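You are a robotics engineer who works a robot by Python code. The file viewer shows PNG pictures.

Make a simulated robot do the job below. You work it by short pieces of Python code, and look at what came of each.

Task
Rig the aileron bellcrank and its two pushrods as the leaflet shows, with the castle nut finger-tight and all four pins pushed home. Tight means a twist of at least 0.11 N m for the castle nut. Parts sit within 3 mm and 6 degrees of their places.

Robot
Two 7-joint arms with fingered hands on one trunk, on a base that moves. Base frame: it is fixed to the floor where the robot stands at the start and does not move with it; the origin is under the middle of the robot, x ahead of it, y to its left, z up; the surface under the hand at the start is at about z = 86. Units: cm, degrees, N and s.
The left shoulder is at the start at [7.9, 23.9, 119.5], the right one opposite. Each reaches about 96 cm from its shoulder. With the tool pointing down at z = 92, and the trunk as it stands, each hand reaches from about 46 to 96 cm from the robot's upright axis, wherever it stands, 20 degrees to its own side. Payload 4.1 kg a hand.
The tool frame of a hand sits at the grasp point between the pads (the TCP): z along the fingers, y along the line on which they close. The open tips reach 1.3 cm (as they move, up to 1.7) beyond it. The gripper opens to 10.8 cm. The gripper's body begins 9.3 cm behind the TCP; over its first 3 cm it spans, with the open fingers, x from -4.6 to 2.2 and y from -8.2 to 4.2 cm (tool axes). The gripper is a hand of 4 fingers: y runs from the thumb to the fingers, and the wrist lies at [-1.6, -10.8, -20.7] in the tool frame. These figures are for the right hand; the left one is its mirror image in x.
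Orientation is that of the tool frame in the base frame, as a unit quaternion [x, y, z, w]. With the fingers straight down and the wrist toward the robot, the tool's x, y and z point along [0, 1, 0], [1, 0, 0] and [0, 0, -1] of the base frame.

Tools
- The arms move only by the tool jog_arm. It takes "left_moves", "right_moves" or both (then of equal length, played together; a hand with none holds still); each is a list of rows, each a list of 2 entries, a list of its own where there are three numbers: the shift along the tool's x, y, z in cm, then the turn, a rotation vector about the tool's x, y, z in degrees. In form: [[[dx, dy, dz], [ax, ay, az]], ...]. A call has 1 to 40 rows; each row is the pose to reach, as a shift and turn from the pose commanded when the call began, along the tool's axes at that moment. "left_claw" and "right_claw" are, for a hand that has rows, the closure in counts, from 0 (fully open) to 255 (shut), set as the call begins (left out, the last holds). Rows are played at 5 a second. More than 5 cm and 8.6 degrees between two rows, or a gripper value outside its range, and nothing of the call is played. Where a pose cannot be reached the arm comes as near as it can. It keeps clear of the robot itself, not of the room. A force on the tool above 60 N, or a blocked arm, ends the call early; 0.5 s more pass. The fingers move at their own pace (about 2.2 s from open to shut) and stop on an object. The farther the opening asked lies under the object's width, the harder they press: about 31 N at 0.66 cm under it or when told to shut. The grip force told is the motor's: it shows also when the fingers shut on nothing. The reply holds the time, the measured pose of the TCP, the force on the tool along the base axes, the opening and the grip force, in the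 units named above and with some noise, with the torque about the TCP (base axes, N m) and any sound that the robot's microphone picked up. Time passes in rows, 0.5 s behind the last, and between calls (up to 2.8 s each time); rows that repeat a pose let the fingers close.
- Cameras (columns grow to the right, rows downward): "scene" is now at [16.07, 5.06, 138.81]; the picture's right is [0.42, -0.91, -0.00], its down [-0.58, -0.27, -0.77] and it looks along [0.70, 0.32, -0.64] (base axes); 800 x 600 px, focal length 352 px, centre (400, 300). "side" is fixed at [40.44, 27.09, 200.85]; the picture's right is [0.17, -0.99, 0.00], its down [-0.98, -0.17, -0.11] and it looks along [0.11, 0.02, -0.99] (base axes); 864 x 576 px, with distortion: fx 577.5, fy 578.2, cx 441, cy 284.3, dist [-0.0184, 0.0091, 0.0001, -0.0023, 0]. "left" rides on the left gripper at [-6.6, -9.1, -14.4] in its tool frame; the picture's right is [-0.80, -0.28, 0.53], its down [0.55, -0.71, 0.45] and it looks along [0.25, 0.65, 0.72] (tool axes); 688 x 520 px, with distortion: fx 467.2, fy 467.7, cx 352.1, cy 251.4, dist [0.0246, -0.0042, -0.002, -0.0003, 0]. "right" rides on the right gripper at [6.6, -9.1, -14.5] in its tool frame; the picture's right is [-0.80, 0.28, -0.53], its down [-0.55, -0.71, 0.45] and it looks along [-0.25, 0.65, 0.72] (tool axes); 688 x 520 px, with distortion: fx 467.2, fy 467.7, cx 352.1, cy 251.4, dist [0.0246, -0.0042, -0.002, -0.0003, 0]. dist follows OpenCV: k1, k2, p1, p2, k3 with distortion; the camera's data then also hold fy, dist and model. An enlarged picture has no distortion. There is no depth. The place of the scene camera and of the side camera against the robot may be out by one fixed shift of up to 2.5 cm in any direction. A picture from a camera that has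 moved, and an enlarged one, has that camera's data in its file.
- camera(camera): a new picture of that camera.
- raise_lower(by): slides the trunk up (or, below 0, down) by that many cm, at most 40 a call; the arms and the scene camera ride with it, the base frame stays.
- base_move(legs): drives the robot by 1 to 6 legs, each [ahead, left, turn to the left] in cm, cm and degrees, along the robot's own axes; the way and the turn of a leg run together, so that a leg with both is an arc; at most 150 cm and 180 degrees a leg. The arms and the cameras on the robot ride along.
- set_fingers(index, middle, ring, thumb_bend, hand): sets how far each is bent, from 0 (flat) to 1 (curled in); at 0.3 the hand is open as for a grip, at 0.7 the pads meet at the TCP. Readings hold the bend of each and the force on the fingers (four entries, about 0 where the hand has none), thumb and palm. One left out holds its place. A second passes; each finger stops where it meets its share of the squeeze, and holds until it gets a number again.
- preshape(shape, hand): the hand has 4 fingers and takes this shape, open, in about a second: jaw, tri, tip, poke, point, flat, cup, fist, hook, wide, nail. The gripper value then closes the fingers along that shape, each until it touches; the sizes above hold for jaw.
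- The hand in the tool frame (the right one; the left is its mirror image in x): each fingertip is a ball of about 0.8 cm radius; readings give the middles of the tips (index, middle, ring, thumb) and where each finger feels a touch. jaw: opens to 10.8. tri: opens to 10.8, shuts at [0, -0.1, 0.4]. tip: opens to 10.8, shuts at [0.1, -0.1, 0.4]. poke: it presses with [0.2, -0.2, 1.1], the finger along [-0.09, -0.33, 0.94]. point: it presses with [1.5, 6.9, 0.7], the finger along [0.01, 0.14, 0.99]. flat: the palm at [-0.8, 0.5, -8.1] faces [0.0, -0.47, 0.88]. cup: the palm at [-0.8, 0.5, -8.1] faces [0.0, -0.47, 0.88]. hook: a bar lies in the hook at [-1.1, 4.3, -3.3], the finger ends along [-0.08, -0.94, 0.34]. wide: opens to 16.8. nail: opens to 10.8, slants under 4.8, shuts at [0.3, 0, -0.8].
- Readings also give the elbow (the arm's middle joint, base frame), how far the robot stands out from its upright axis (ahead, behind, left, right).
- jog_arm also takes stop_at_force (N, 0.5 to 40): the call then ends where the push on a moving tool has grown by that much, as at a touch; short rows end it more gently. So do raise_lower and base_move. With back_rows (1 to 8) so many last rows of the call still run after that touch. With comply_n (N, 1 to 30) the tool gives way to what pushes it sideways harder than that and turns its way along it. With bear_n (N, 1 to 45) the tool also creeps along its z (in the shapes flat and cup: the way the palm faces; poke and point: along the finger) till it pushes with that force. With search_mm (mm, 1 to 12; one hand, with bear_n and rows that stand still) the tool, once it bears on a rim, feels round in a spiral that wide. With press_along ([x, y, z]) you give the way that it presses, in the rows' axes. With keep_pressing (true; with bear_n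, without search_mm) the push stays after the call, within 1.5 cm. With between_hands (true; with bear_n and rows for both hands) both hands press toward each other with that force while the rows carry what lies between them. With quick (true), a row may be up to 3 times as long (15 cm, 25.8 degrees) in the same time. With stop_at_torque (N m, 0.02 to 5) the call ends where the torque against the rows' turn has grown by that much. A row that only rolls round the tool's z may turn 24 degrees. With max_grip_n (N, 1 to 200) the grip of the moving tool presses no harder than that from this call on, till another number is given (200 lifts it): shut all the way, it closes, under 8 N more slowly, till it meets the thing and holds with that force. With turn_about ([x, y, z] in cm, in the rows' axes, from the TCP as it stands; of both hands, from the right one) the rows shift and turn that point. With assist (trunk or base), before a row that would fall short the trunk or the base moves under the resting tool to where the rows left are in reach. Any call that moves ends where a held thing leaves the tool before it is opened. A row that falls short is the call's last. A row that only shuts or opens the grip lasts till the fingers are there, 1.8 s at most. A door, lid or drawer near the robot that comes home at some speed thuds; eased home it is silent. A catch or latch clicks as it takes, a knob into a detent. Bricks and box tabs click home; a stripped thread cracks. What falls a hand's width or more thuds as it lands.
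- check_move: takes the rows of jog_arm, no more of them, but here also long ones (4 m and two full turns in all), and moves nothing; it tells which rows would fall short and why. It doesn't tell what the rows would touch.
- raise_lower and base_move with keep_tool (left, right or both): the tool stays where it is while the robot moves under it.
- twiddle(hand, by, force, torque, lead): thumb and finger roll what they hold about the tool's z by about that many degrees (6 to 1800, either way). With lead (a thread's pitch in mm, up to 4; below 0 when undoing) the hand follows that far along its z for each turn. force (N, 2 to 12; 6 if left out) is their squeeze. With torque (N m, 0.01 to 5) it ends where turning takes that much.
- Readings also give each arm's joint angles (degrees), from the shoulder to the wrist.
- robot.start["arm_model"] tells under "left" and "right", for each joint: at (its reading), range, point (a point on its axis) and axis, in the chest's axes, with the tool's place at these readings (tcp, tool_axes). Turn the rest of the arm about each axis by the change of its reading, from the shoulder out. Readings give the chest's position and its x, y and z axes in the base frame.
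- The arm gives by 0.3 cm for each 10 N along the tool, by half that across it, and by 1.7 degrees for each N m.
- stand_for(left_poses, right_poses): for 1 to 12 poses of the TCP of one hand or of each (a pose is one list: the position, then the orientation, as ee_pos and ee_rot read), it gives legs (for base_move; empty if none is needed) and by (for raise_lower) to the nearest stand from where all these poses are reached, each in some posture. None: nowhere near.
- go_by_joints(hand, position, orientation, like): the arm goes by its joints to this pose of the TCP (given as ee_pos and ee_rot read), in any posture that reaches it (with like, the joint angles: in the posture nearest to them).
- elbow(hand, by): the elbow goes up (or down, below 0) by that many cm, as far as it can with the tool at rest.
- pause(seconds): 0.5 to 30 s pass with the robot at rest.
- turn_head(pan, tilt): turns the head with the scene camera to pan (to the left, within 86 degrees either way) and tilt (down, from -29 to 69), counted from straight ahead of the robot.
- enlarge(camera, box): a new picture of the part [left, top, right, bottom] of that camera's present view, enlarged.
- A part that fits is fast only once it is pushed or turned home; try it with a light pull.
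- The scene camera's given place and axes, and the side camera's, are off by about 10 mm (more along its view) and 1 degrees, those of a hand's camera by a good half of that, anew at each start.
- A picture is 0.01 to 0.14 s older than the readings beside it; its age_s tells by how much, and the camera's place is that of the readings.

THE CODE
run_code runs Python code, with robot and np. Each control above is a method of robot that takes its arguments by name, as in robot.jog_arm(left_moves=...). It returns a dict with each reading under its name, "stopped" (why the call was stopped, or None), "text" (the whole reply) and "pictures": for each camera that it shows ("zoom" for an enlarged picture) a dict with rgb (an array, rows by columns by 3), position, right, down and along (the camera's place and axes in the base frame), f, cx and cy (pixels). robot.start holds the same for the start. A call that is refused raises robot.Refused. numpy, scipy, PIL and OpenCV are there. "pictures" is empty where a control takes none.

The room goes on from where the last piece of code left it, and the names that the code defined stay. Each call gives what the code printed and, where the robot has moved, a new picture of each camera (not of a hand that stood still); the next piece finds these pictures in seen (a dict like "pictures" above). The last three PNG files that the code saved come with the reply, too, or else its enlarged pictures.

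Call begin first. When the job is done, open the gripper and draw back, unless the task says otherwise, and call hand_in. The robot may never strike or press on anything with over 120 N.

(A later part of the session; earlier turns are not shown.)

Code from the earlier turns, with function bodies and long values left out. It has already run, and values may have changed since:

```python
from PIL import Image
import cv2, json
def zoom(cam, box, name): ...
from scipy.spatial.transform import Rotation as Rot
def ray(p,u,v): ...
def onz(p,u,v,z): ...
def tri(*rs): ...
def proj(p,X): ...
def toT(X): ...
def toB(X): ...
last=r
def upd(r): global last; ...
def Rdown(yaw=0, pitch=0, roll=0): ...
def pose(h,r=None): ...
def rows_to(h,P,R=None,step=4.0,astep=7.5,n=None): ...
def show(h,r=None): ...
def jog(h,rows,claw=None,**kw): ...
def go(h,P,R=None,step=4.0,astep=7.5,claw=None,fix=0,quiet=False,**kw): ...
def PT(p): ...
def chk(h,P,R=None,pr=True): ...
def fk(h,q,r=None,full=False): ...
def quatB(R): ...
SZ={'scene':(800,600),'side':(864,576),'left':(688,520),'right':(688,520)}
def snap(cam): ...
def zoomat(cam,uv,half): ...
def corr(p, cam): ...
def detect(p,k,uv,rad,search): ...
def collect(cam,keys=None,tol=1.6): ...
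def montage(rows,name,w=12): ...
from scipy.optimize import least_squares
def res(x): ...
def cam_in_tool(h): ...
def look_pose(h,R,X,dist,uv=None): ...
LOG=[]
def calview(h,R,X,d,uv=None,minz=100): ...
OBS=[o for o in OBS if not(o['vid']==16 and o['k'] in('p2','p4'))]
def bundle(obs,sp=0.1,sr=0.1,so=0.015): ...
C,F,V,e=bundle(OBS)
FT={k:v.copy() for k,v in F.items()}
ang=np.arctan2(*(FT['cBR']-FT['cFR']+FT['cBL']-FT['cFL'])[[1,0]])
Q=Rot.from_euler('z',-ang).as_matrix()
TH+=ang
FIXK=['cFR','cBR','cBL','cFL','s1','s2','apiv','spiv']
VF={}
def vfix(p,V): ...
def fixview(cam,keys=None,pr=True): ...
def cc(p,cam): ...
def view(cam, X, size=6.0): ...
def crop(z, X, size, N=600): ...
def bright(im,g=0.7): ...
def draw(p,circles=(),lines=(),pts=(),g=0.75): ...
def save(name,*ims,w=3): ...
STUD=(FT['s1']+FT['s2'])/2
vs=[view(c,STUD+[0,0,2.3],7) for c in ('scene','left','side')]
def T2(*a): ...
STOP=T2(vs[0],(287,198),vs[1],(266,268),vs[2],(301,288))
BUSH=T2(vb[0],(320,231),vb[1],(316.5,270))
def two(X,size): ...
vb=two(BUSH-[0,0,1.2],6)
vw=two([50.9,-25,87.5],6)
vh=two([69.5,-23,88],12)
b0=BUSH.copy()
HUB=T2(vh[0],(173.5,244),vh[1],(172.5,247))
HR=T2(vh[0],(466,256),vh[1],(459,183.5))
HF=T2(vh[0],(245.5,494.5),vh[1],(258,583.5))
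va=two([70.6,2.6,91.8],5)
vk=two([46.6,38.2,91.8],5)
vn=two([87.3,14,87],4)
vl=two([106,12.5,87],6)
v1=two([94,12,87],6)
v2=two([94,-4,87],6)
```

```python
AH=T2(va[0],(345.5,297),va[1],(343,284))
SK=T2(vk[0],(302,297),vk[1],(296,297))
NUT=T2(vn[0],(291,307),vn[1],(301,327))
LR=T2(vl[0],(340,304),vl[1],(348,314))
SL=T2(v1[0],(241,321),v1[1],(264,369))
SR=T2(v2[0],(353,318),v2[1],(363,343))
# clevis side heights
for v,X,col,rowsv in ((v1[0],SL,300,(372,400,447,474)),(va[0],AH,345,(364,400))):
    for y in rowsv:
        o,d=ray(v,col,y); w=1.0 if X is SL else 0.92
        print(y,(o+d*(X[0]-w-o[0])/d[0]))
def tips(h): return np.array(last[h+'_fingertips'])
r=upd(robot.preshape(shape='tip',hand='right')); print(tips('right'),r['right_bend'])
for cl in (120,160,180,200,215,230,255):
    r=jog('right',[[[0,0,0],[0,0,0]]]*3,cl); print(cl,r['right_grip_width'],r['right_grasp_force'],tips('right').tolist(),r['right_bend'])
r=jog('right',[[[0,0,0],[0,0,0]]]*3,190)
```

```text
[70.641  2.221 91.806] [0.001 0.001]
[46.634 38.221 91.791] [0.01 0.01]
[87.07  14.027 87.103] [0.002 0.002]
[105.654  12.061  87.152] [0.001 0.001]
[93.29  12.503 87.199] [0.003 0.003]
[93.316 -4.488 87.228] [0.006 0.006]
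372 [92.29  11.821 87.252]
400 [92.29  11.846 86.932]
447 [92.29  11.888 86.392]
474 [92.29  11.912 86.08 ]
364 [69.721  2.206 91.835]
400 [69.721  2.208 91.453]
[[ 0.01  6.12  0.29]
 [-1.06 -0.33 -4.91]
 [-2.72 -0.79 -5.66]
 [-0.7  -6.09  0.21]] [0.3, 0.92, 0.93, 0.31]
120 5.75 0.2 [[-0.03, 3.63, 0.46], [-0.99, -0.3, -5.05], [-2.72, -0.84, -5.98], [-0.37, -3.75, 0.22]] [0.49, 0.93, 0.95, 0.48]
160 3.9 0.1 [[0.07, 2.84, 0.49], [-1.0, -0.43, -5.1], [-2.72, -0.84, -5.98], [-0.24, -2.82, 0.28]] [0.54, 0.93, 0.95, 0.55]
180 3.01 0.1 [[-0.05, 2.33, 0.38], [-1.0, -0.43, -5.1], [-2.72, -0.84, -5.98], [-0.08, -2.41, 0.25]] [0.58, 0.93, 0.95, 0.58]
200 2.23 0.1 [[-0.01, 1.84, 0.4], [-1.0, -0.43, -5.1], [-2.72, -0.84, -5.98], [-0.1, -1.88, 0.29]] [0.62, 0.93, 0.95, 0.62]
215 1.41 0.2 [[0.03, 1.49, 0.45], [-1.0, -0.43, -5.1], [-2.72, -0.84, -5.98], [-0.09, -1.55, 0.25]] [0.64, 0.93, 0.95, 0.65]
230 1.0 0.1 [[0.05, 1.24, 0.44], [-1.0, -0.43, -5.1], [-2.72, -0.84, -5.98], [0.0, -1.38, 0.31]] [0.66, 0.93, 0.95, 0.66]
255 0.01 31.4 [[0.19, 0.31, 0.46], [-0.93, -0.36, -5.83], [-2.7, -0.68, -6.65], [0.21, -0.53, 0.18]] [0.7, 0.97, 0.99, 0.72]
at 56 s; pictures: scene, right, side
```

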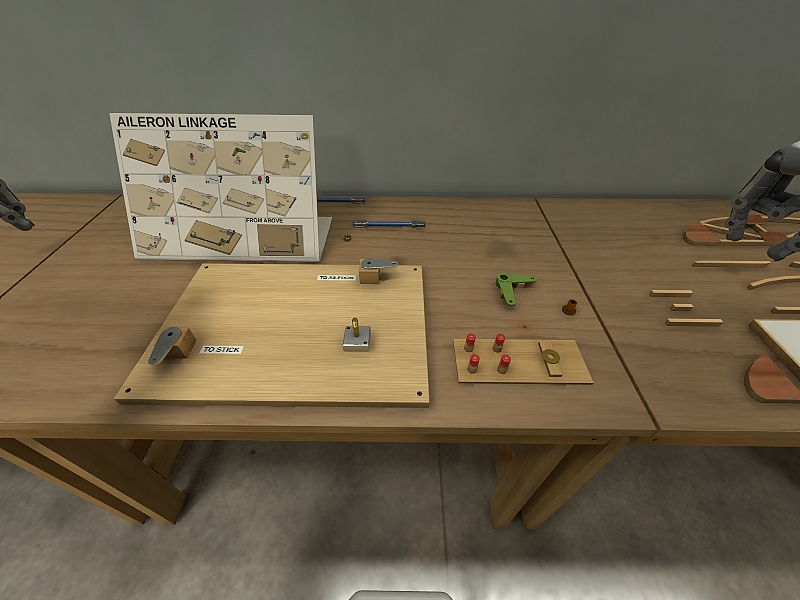

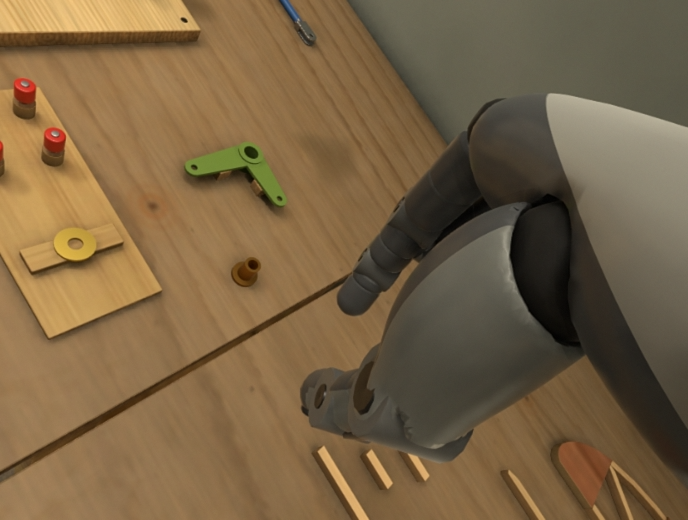

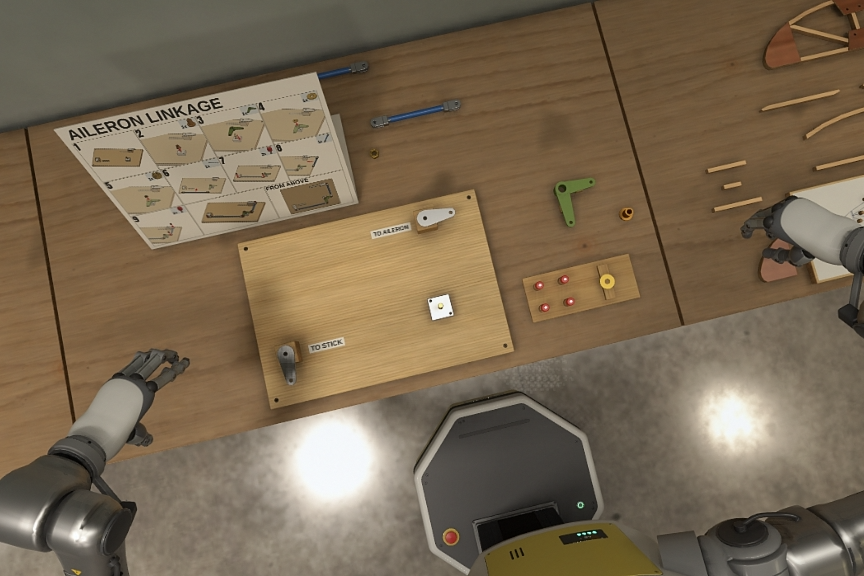

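```python
CT={'right':(np.array([6.58,-9.13,-14.42]),None),'left':(np.array([-6.56,-9.11,-14.48]),None)}
for h in CT:
    Rm_=Rot.from_matrix([Rm.T@Rc for hh,Pm,Rm,c,Rc in LOG if hh==h]).mean().as_matrix()
    print(h,np.mean([Rm.T@(c-Pm) for hh,Pm,Rm,c,Rc in LOG if hh==h],0))
    CT[h]=(CT[h][0],Rm_)
def tcp(h,fix=None,pr=False):
    # best estimate of the tool pose, from the hand camera (with feature fix where asked)
    if fix is not None: fixview(h,fix,pr)
    p=snap(h); fixed=h in VF and np.linalg.norm(VF[h][1]-p['position'])<0.06
    if fixed: p=vfix(p,VF[h][0])
    R=np.array([p['right'],p['down'],p['along']]).T@CT[h][1].T
    R=Rot.from_matrix(R).as_matrix()
    P=p['position']-R@CT[h][0]
    if not fixed: P=0.6*P+0.4*pose(h)[0]
    return P,R
def rel(h,dP,dR=None,n=None,step=1.0,claw=None,hold=0,quiet=False,about=None,**kw):
    # shift (table frame) and turn (rotvec deg, table frame) from the commanded pose
    P,R=pose(h); d=R.T@np.array(dP,float); a=R.T@np.array(dR if dR is not None else [0,0,0],float)
    if n is None: n=max(1,int(np.ceil(max(np.linalg.norm(d)/step,np.linalg.norm(a)/6))))
    rows=[[(d*k/n).tolist(),(a*k/n).tolist()] for k in range(1,n+1)]; rows+= [rows[-1]]*hold
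    if about is not None: kw['turn_about']=(R.T@(np.array(about)-P)).tolist()
    r=jog(h,rows,claw,**kw)
    if not quiet or r['stopped']: show(h)
    return r
def servo(h,P,R=None,fix=None,it=3,tol=0.03,atol=0.25):
    for i in range(it+1):
        Pm,Rm=tcp(h,fix); d=np.array(P)-Pm
        a=Rot.from_matrix(R@Rm.T).as_rotvec(degrees=True) if R is not None else np.zeros(3)
        print(' servo err',d.round(3),a.round(2))
        if (np.linalg.norm(d)<tol and np.linalg.norm(a)<atol) or i==it: break
        if rel(h,d,a,quiet=True,hold=1)['stopped']: break
    return Pm,Rm
def tipcirc(h,P,R,idx=(0,3)):
    return [(P+R@tips(h)[i],0.8,(255,255,0)) for i in idx]
Rb=Rdown(60)
go('right',[BUSH[0],BUSH[1],100],Rb,claw=165)
go('right',[BUSH[0],BUSH[1],91.5],Rb,step=2)
PK=FIXK+['p1','p2','p3','p4']
P,R=servo('right',[BUSH[0],BUSH[1],91.5],Rb,fix=PK); fixview('scene')
vv=[view(c,BUSH+[0,0,1],9) for c in ('scene','right')]
save('a.png',*[draw(v,[(BUSH,.8),(BUSH,.5)]+tipcirc('right',P,R),pts=[P]) for v in vv])
```

```text
right [  6.562  -9.143 -14.378]
left [ -6.591  -9.175 -14.476]
right T [ 63.38 -32.19 100.02] ypr [60.2 -0.2  0.1] F [0.2 0.9 0.6] tq [-0.   -0.01 -0.03] w 3.55 gf 0.0 stop None
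right T [ 63.46 -32.53  91.52] ypr [60.2 -0.2  0. ] F [-0.2 -0.1  0. ] tq [0.   0.01 0.  ] w 3.55 gf 0.2 stop None
 servo err [ 0.029  0.135 -0.036] [-0.13  0.14 -0.16]
 servo err [-0.057 -0.072  0.058] [ 0.18 -0.02  0.13]
 servo err [-0.005  0.127  0.015] [ 0.29 -0.01  0.13]
 servo err [ 0.005 -0.16  -0.08 ] [-0.28 -0.07  0.18]
fix scene ['cFR', 'cBR', 'cBL', 's1', 's2', 'spiv'] [-0.006  0.007  0.012] [-0.001  0.001  0.007] maxres 0.003923223851115765
at 63 s; pictures: scene, right, side, a.png
```

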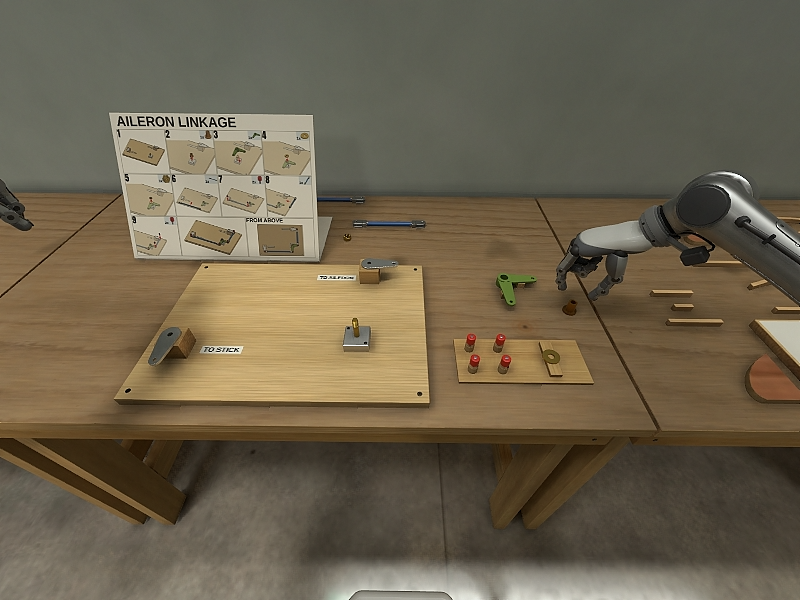

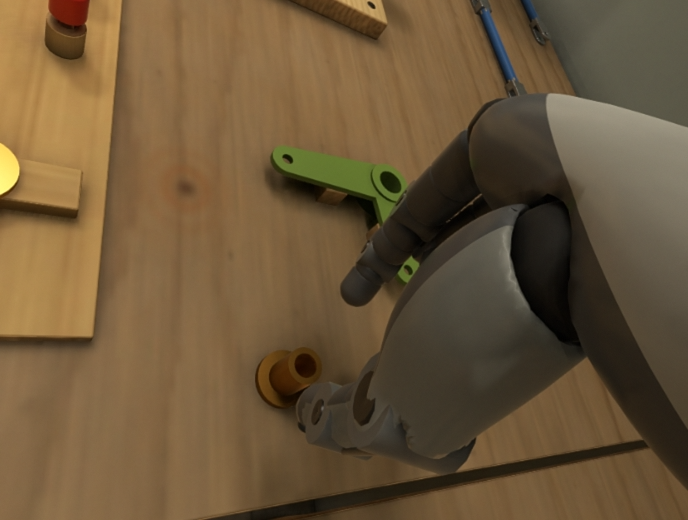

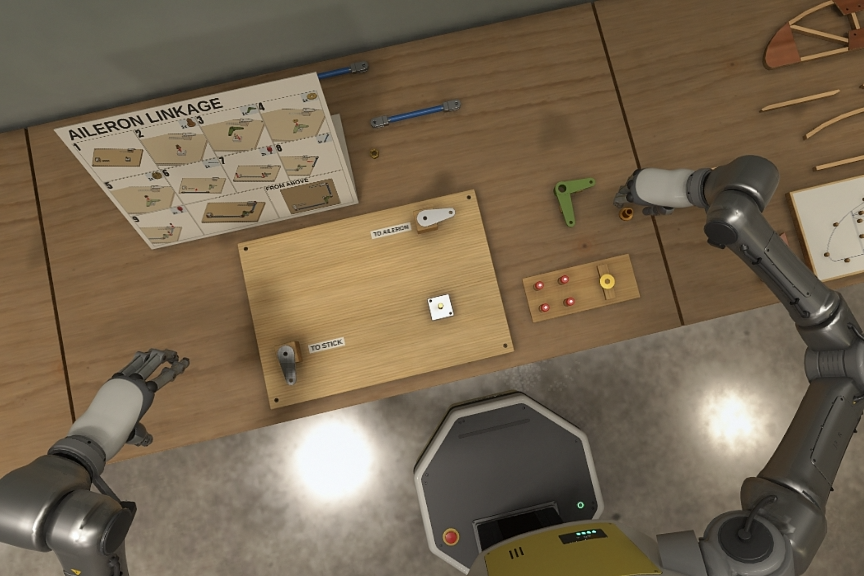

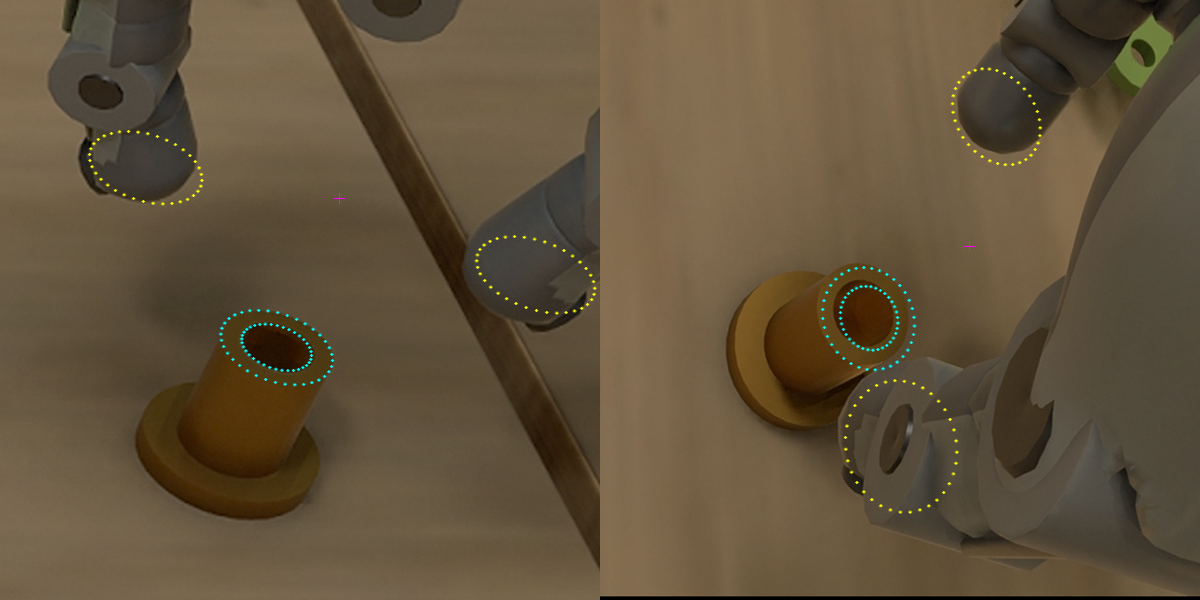

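```python
def manfix(v,X,uv):
    # shift the present view fix so that X is seen at uv
    cam=v['cam']; o,d=ray(v,*uv); e=(np.array(X)-o); e=e-d*(e@d)
    p=snap(cam); V=VF[cam][0].copy() if cam in VF and np.linalg.norm(VF[cam][1]-p['position'])<0.06 else np.zeros(6)
    V[:3]+=e; VF[cam]=(V,p['position']); return e
print(manfix(vv[1],BUSH,(264,312)))
P,R=tcp('right'); print(P)
rel('right',np.array([BUSH[0],BUSH[1],88.05])-P,step=0.8,stop_at_force=4,hold=1)
P,R=tcp('right'); print(P); fixview('scene')
vv=[view(c,BUSH+[0,0,-.5],7) for c in ('scene','right')]
save('a.png',*[draw(v,[(BUSH,.8),(BUSH,.5)]+tipcirc('right',P,R),pts=[P]) for v in vv])
```

```text
[ 0.076 -0.098  0.015]
[ 63.509 -32.355  91.595]
right T [ 63.26 -32.42  88.09] ypr [60.  -0.2  0.2] F [-0.7 -0.9 -0.3] tq [0.01 0.03 0.01] w 3.55 gf 0.1 stop None
[ 63.382 -32.434  88.039]
fix scene ['cFR', 'cBR', 'cBL', 's1', 's2', 'spiv'] [-0.003  0.006  0.013] [0.001 0.004 0.007] maxres 0.00340870369974855
at 64 s; pictures: scene, right, side, a.png
```

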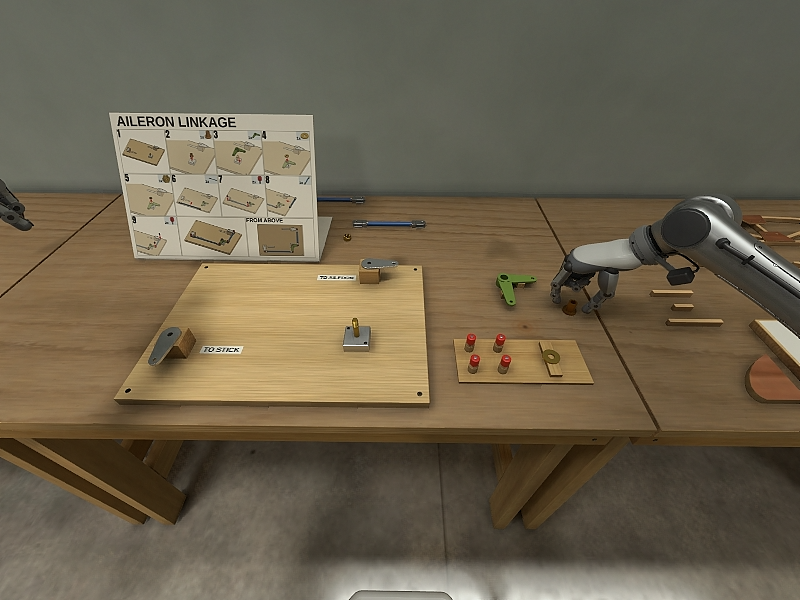

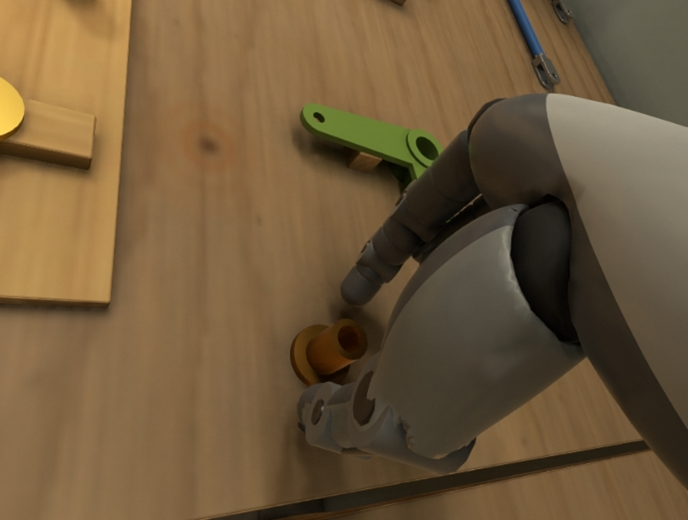

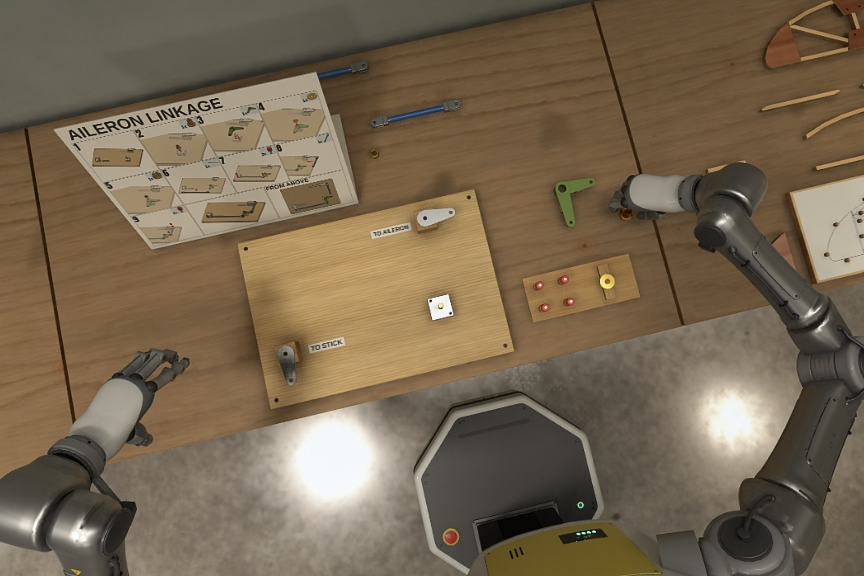

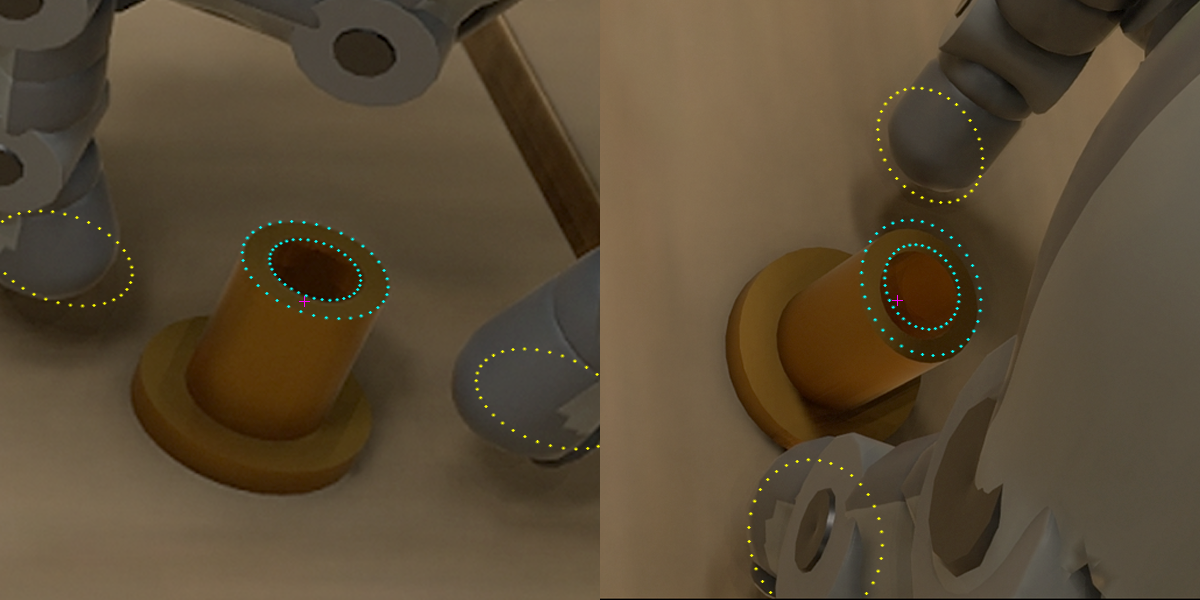

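```python
Z=[[0,0,0],[0,0,0]]
def grip(h,claw=255,n=6,**kw):
    r=jog(h,[Z]*n,claw,**kw); show(h); print('   tips',tips(h)[[0,3]].tolist(),r[h+'_finger forces']); return r
r=grip('right',255,8,max_grip_n=7); print(r['text'][:200])
fixview('scene',pr=False); v0=[view(c,BUSH+[0,0,-.7],6) for c in ('scene','right')]
r=rel('right',[0,0,2.5],step=0.8); print(r['right_finger forces'])
fixview('scene',pr=False); vv=[view(c,BUSH+[0,0,1.8],6) for c in ('scene','right')]
save('a.png',*[draw(v,[(BUSH,.8),(BUSH,.5)]) for v in v0],*[draw(v,[(BUSH+[0,0,2.5],.8),(BUSH+[0,0,.1],1.3)]) for v in vv],w=2)
```

```text
right T [ 63.26 -32.42  88.11] ypr [60.  -0.2  0.2] F [ 0.1 -0.1 -0.1] tq [-0.01  0.   -0.03] w 1.07 gf 7.1 stop None
   tips [[0.0, 1.13, 0.58], [0.07, -1.6, 0.32]] [6.6, 0.0, 0.0, 0.1, 6.2, 0.1]
time: 67.5
left_ee_pos: [23.24, 66.8, 111.87]
left_ee_rot: [0.745, 0.667, -0.001, 0.001]
left_ft_force: [-0.6, -0.2, -0.6]
left_mean force: [-0.01, 0.0, -0.18]
left_wrist_torque: [0.01, -0.05, -0.01]

right T [ 63.3  -32.43  90.68] ypr [60.  -0.2  0.1] F [ 1.   0.3 -0.7] tq [-0.   -0.01  0.01] w 0.98 gf 6.7 stop None
[6.5, 0.1, 0.0, 0.1, 6.4, 0.0]
at 69 s; pictures: scene, right, side, a.png
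```

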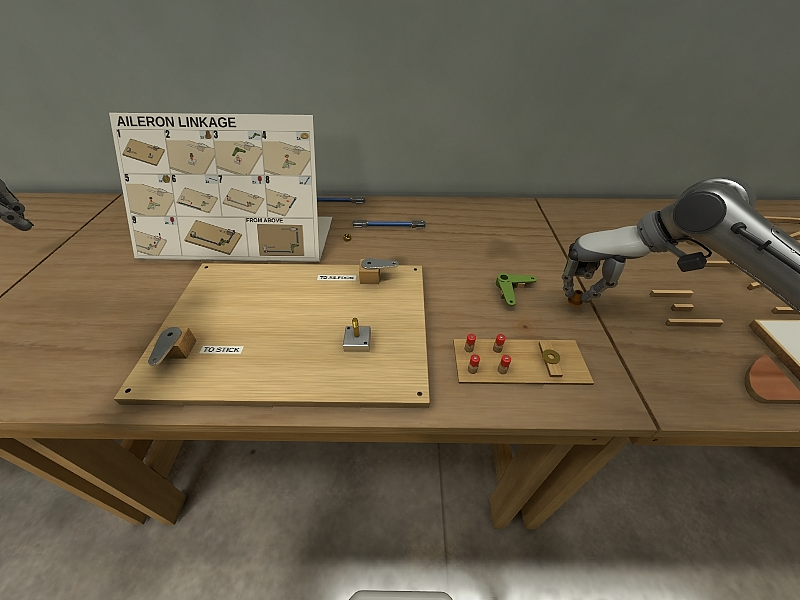

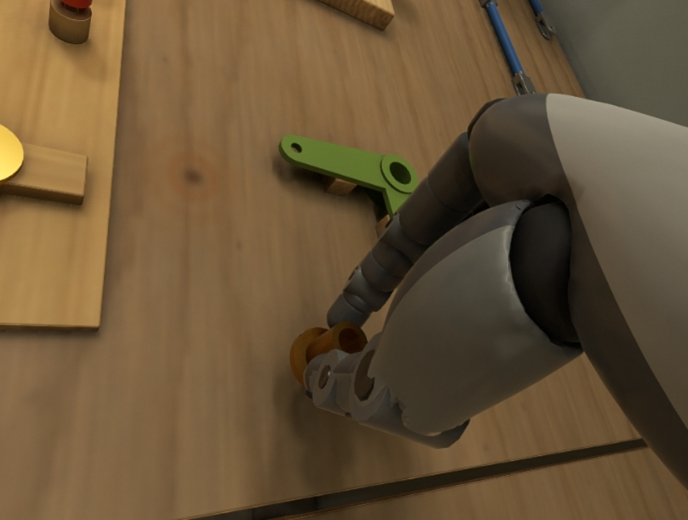

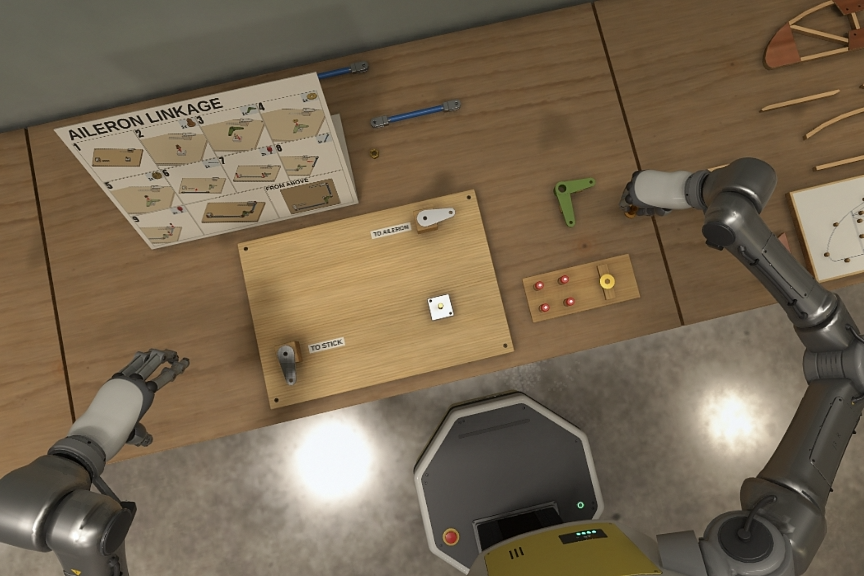

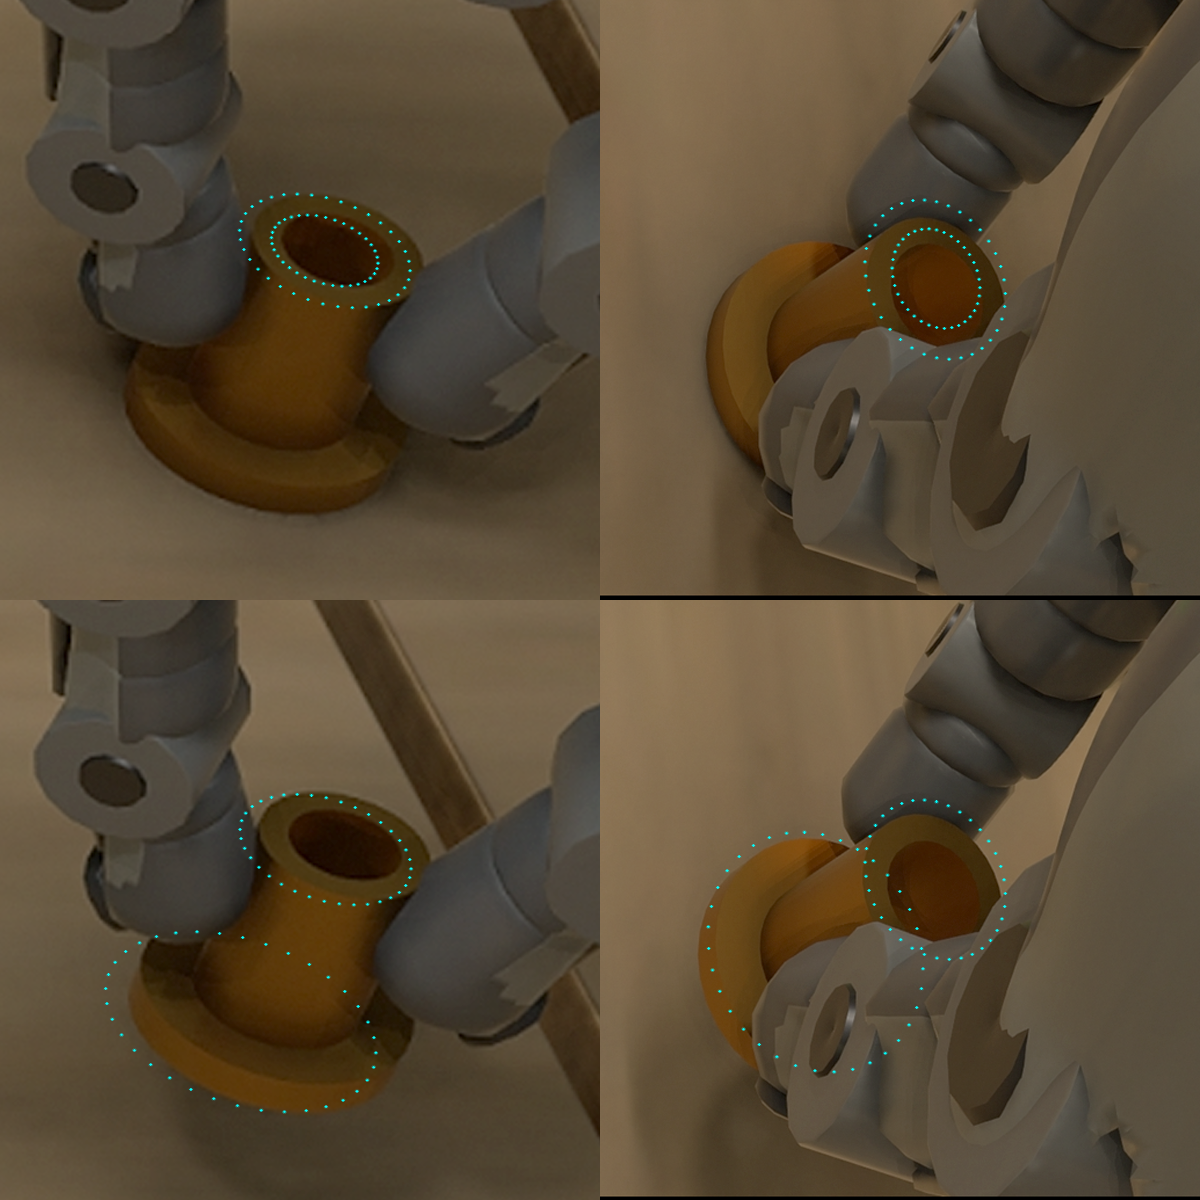

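```python
rel('right',[0,0,9],step=2)
Rl=Rdown(-70,-25); Pl=look_pose('left',Rl,STOP+[0,0,0.5],36,(470,270)); print(Pl); 
c=chk('left',Pl,Rl)
go('left',Pl+[0,0,5],Rl); go('left',Pl,Rl)
go('right',[STUD[0],STUD[1],99.5],Rdown(70),step=3)
go('right',[STUD[0],STUD[1],96.4],Rdown(70),step=1)
def fixall(cams=('scene','left','right'),keys=None):
    for c in cams: fixview(c,keys)
fixall()
vv=[view(c,STOP+[0,0,1.2],6) for c in ('scene','left','right')]
save('a.png',*[draw(v,[(STOP,.4)]) for v in vv]); print(tcp('right')[0])
```

```text
right T [ 63.33 -32.34  99.68] ypr [60.  -0.2  0.1] F [ 0.6  0.5 -0.8] tq [-0.05  0.01  0.01] w 1.29 gf 6.6 stop None
[ 52.123  24.551 104.27 ]
every row is in reach
left fingertips at the last pose, as now bent (base frame): [[41.1, 38.5, 106.5], [42.6, 39.7, 106.5], [43.8, 41.1, 106.9], [34.7, 47.7, 101.5]]
left T [ 51.86  24.65 109.27] ypr [-70.3 -24.7   0.4] F [ 0.5  0.4 -0.5] tq [-0.02 -0.    0.  ] w 10.75 gf 0.0 stop None
left T [ 52.34  24.6  104.08] ypr [-70.2 -25.1  -0.1] F [ 0.2 -0.1 -0.5] tq [ 0.03  0.05 -0.03] w 10.75 gf 0.0 stop None
right T [53.53  8.31 99.47] ypr [69.9  0.   0. ] F [-0.1  0.  -0.2] tq [ 0.02 -0.02 -0.02] w 1.09 gf 7.1 stop None
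right T [53.6   8.16 96.48] ypr [70.1  0.   0. ] F [ 0.7  0.1 -0.7] tq [-0.02 -0.02 -0.01] w 1.09 gf 7.3 stop None
fix scene ['cFR', 'cBL', 's1', 's2', 'spiv'] [0.004 0.011 0.005] [0.    0.008 0.003] maxres 0.0025102424016525404
fix left ['cFR', 'cBR', 's1', 's2'] [-0.108 -0.076  0.071] [-0.122  0.064  0.015] maxres 0.009306891344377455
fix right ['cBL', 's2', 'apiv'] [-0.171 -0.069 -0.061] [-0.01   0.094  0.028] maxres 0.005837472894961948
[53.685  8.176 96.422]
at 78 s; pictures: scene, right, left, side, a.png
```

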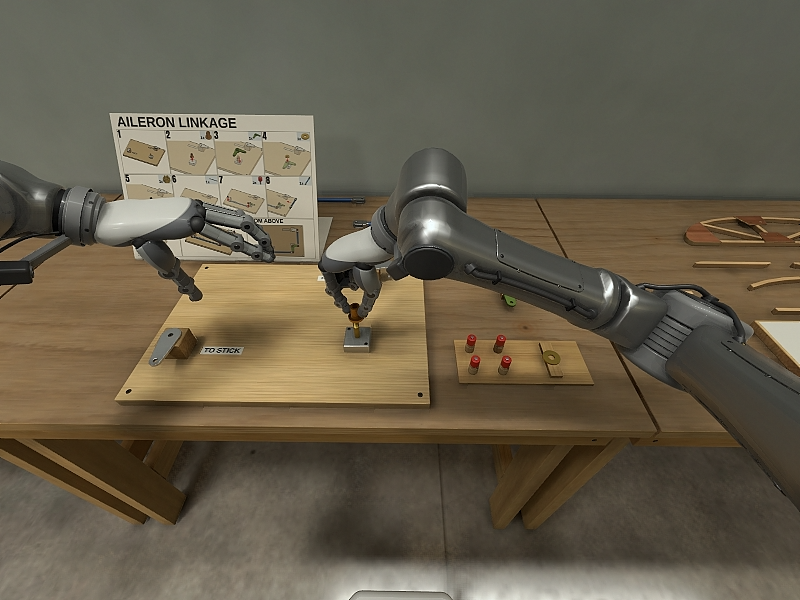

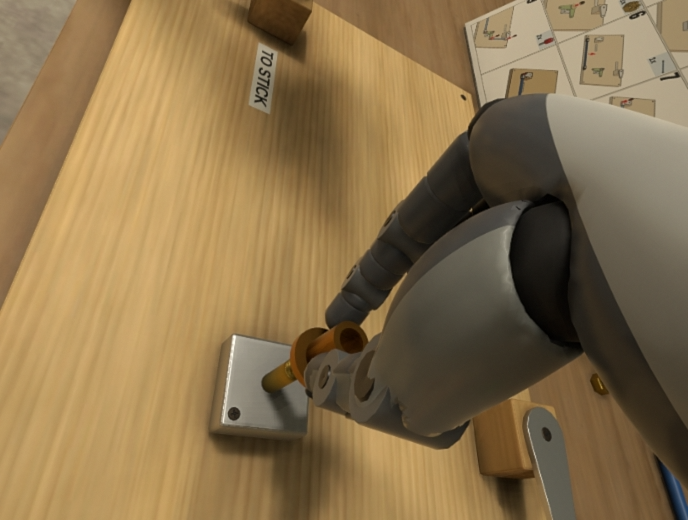

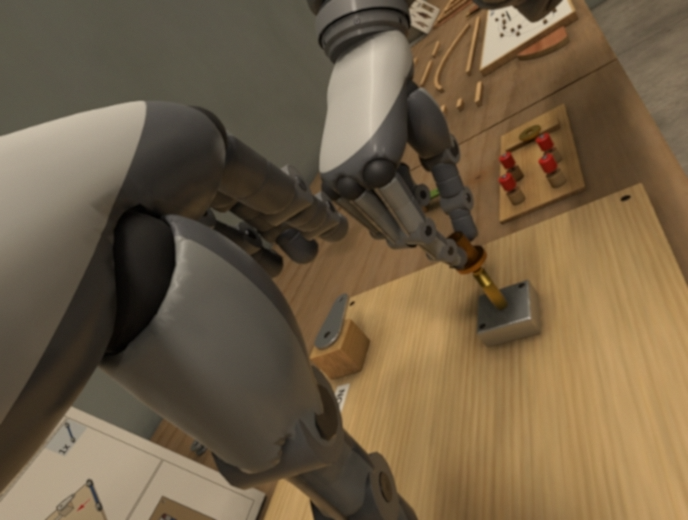

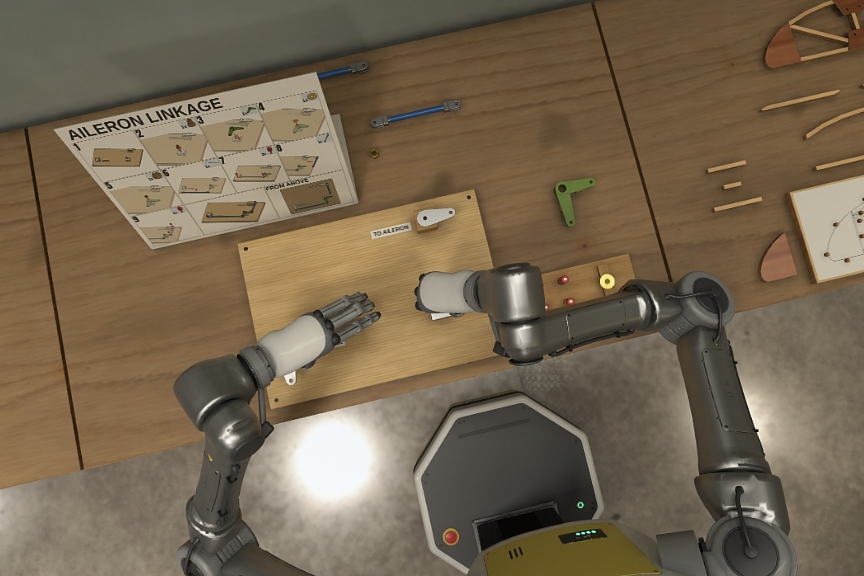

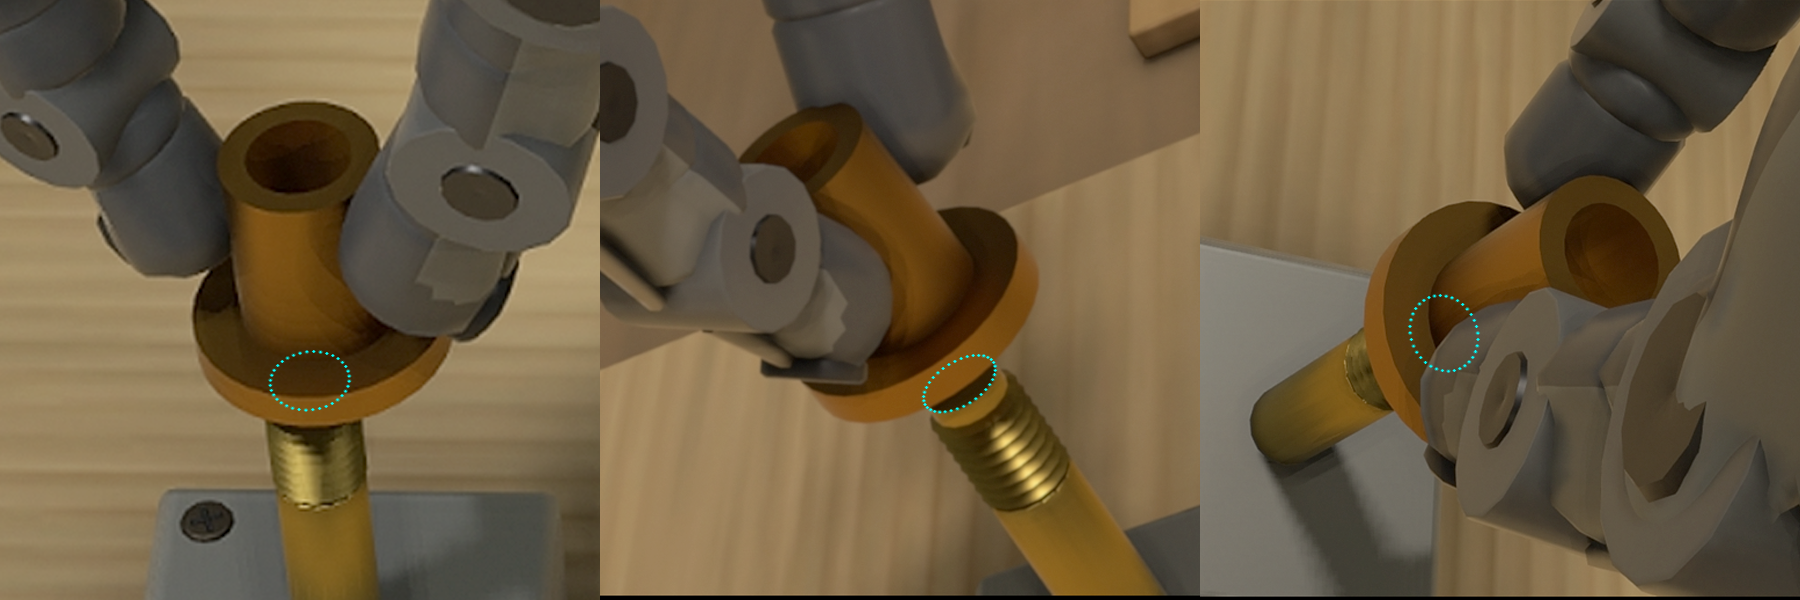

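```python
from scipy.ndimage import map_coordinates
def projn(p,X):
    d=X-p['position']; z=d@p['along']
    return np.stack([p['cx']+p['f']*(d@p['right'])/z,p['cy']+p['f']*(d@p['down'])/z],-1)
def circ(h,r,side='all',c=(0,0),n=48,a0=0,a1=360):
    t=np.radians(np.linspace(a0,a1,n,endpoint=(a1-a0<360))); N=np.stack([np.cos(t),np.sin(t),0*t],1)
    return dict(P=N*r+[c[0],c[1],h],T=np.stack([-np.sin(t),np.cos(t),0*t],1),N=N,side=side)
def seg(A,B,N=(0,0,1),side='all',n=14):
    A=np.array(A,float);B=np.array(B,float); t=np.linspace(0.08,0.92,n)[:,None]
    return dict(P=A+(B-A)*t,T=np.tile((B-A)/np.linalg.norm(B-A),(n,1)),N=np.tile(np.array(N,float),(n,1)),side=side)
def mpts(model,v,X,R):
    Ps=[];Ts=[]
    for m in model:
        P=X+m['P']@R.T; N=m['N']@R.T; d=v['position']-P; d/=np.linalg.norm(d,axis=1)[:,None]; f=(N*d).sum(1)
        k={'all':np.ones(len(P),bool),'front':f>0.05,'back':f<-0.05}.get(m['side'])
        if k is None: k=f>m['side']
        Ps.append(m['P'][k]);Ts.append(m['T'][k])
    return np.vstack(Ps),np.vstack(Ts)
def efit(views,model,X,R=None,free=(1,1,1,1,1,0),sr=(12,8,5,4,3),prior=(0.3,4.0),masks=None):
    X=np.array(X,float); R=np.eye(3) if R is None else R.copy(); X0=X.copy();R0_=R.copy(); fr=np.array(free,bool)
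    ims=[cv2.GaussianBlur(np.log(v['rgb'].astype(np.float32)+12),(0,0),1.3) for v in views]
    for s in sr:
        D=[]
        for v,im in zip(views,ims):
            P,T=mpts(model,v,X,R); u=projn(v,X+P@R.T); t=projn(v,X+(P+0.01*T)@R.T)-u; t/=np.linalg.norm(t,axis=1)[:,None]+1e-9; n=np.stack([-t[:,1],t[:,0]],1)
            o=np.arange(-s-1,s+1.01,0.5); G=0
            for c in range(3):
                pr=0
                for k in (-3,0,3):
                    q=u[:,None]+o[None,:,None]*n[:,None]+k*t[:,None]-0.5
                    pr=pr+map_coordinates(im[...,c],[q[...,1],q[...,0]],order=1,mode='nearest')/3
                G=G+(pr[:,4:]-pr[:,:-4])**2
            G=np.sqrt(G); oo=o[2:-2]; j=(G*np.exp(-0.5*(oo/(s*1.0))**2)).argmax(1); g=G[np.arange(len(j)),j]
            H,W=im.shape[:2]; ok=(g>0.035)&(j>0)&(j<len(oo)-1)&(u[:,0]>5)&(u[:,0]<W-5)&(u[:,1]>5)&(u[:,1]<H-8)
            D.append((v,P[ok],(u+oo[j][:,None]*n)[ok],n[ok]))
        def res(y):
            x=np.zeros(6);x[fr]=y; Rn=Rot.from_rotvec(x[3:]).as_matrix()@R; Xn=X+x[:3]
            return np.concatenate([((projn(v,Xn+P@Rn.T)-q)*n).sum(1) for v,P,q,n in D]+[(Xn-X0)/prior[0],Rot.from_matrix(Rn@R0_.T).as_rotvec(degrees=True)/prior[1]])
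        so=least_squares(res,np.zeros(fr.sum()),loss='cauchy',f_scale=max(0.8,s/4),x_scale=np.array([1,1,1,.3,.3,.3])[fr]); x=np.zeros(6);x[fr]=so.x
        X=X+x[:3]; R=Rot.from_rotvec(x[3:]).as_matrix()@R
    print('fit',X.round(3),'rot',Rot.from_matrix(R).as_rotvec(degrees=True).round(2),'inl',int((np.abs(so.fun)<1.5).sum()),'/',len(so.fun))
    return X,R
def drawm(v,model,X,R=None,col=(0,255,255),im=None,g=0.7):
    R=np.eye(3) if R is None else R
    im=bright(v['rgb'],g).copy() if im is None else im
    P,T=mpts(model,v,np.array(X),R)
    for u in projn(v,X+P@R.T): cv2.circle(im,(int((u[0]-.5)*16),int((u[1]-.5)*16)),15,col,-1,cv2.LINE_AA,4)
    return im
# bushing: origin at bottom centre
MB=[circ(2.4,.79),circ(2.4,.52),circ(0.4,1.3,-0.5),circ(0,1.3,'front'),circ(0.4,.79,'front')]
X=T2(vv[0],(298,156),vv[2],(411,248))
X,R=efit(vv,MB,X-[0,0,2.4])
save('a.png',*[drawm(v,MB,X,R) for v in vv]); print(X-STOP)
```

```text
[53.627  8.06  96.971] [0.02 0.02]
fit [53.669  7.984 94.38 ] rot [-2.31  2.56  0.01] inl 387 / 450
[ 0.03  -0.223  0.701]
at 78 s; pictures: a.png
```

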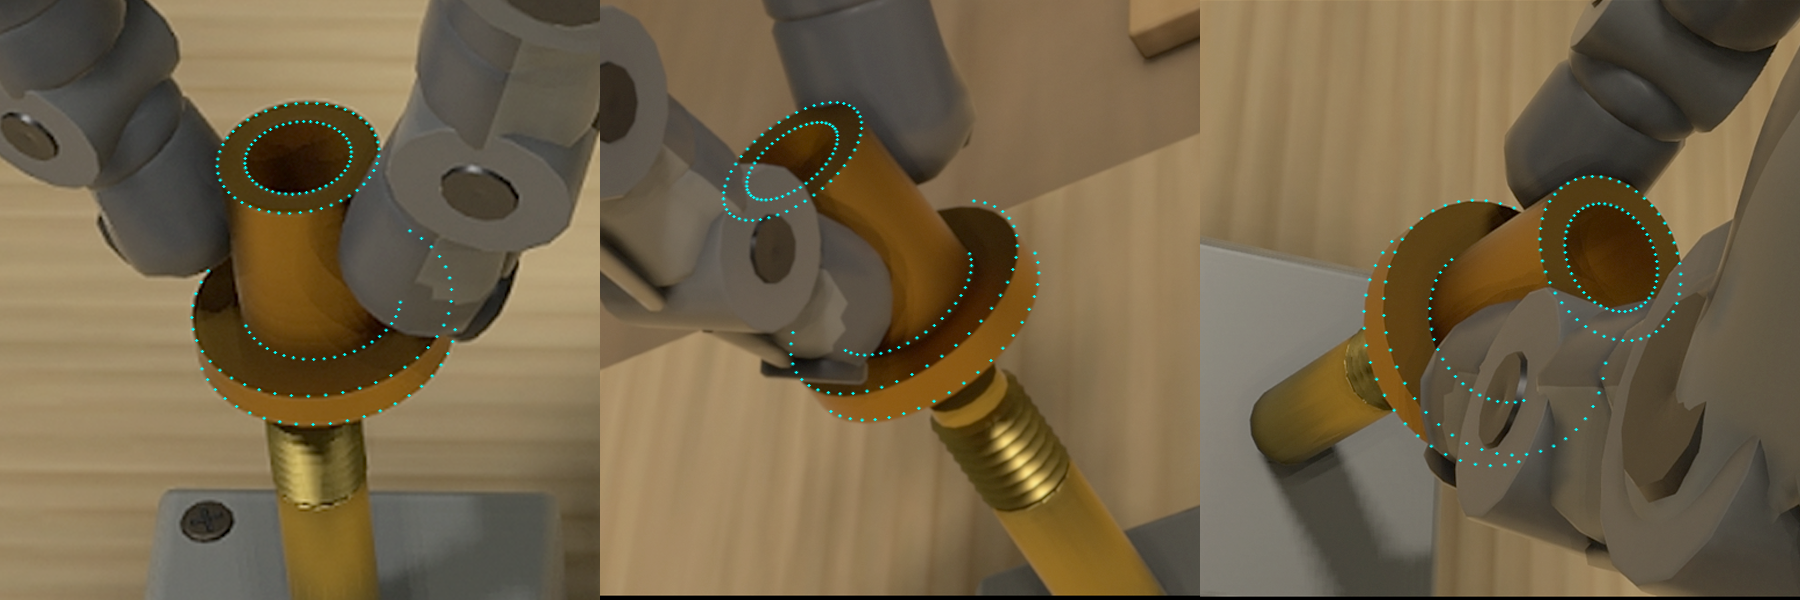

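```python
def untilt(R):
    a=R[:,2]; ax=np.cross(a,[0,0,1]); s=np.linalg.norm(ax)
    return np.degrees(np.arcsin(s))*ax/(s+1e-12)
def align(h,X,R,Xt,Rt=None,**kw):
    a=untilt(R) if Rt is None else Rot.from_matrix(Rt@R.T).as_rotvec(degrees=True)
    P,_=pose(h); Rr=Rot.from_rotvec(a,degrees=True).as_matrix()
    d=(np.array(Xt)+Rr@(P-X))-P
    rel(h,d,a,hold=1,**kw)
    return np.array(Xt,float),Rr@R
X,R=align('right',X,R,STOP+[0,0,0.35])
fixall()
vv=[view(c,STOP+[0,0,1.2],6) for c in ('scene','left','right')]
X,R=efit(vv,MB,X,R); print(X-STOP)
save('a.png',*[drawm(v,MB,X,R) for v in vv])
```

```text
right T [53.4   8.31 96.15] ypr [70.1 -2.8 -1.7] F [ 0.5  0.3 -0.4] tq [-0.01  0.03  0.01] w 1.09 gf 7.2 stop None
fix scene ['cFR', 'cBL', 's1', 's2', 'spiv'] [ 0.023  0.032 -0.   ] [-0.005  0.02   0.006] maxres 0.002756245325632456
fix left ['cFR', 'cBR', 's1'] [-0.099 -0.084  0.065] [-0.089  0.077  0.046] maxres 0.005645651373118454
fix right ['cBL', 's2', 'apiv'] [ 0.171 -0.004 -0.059] [-0.052  0.078 -0.017] maxres 0.012604423265370812
fit [53.562  8.103 94.033] rot [-0.52  0.67  0.01] inl 341 / 450
[-0.077 -0.104  0.355]
at 79 s; pictures: scene, right, side, a.png
```

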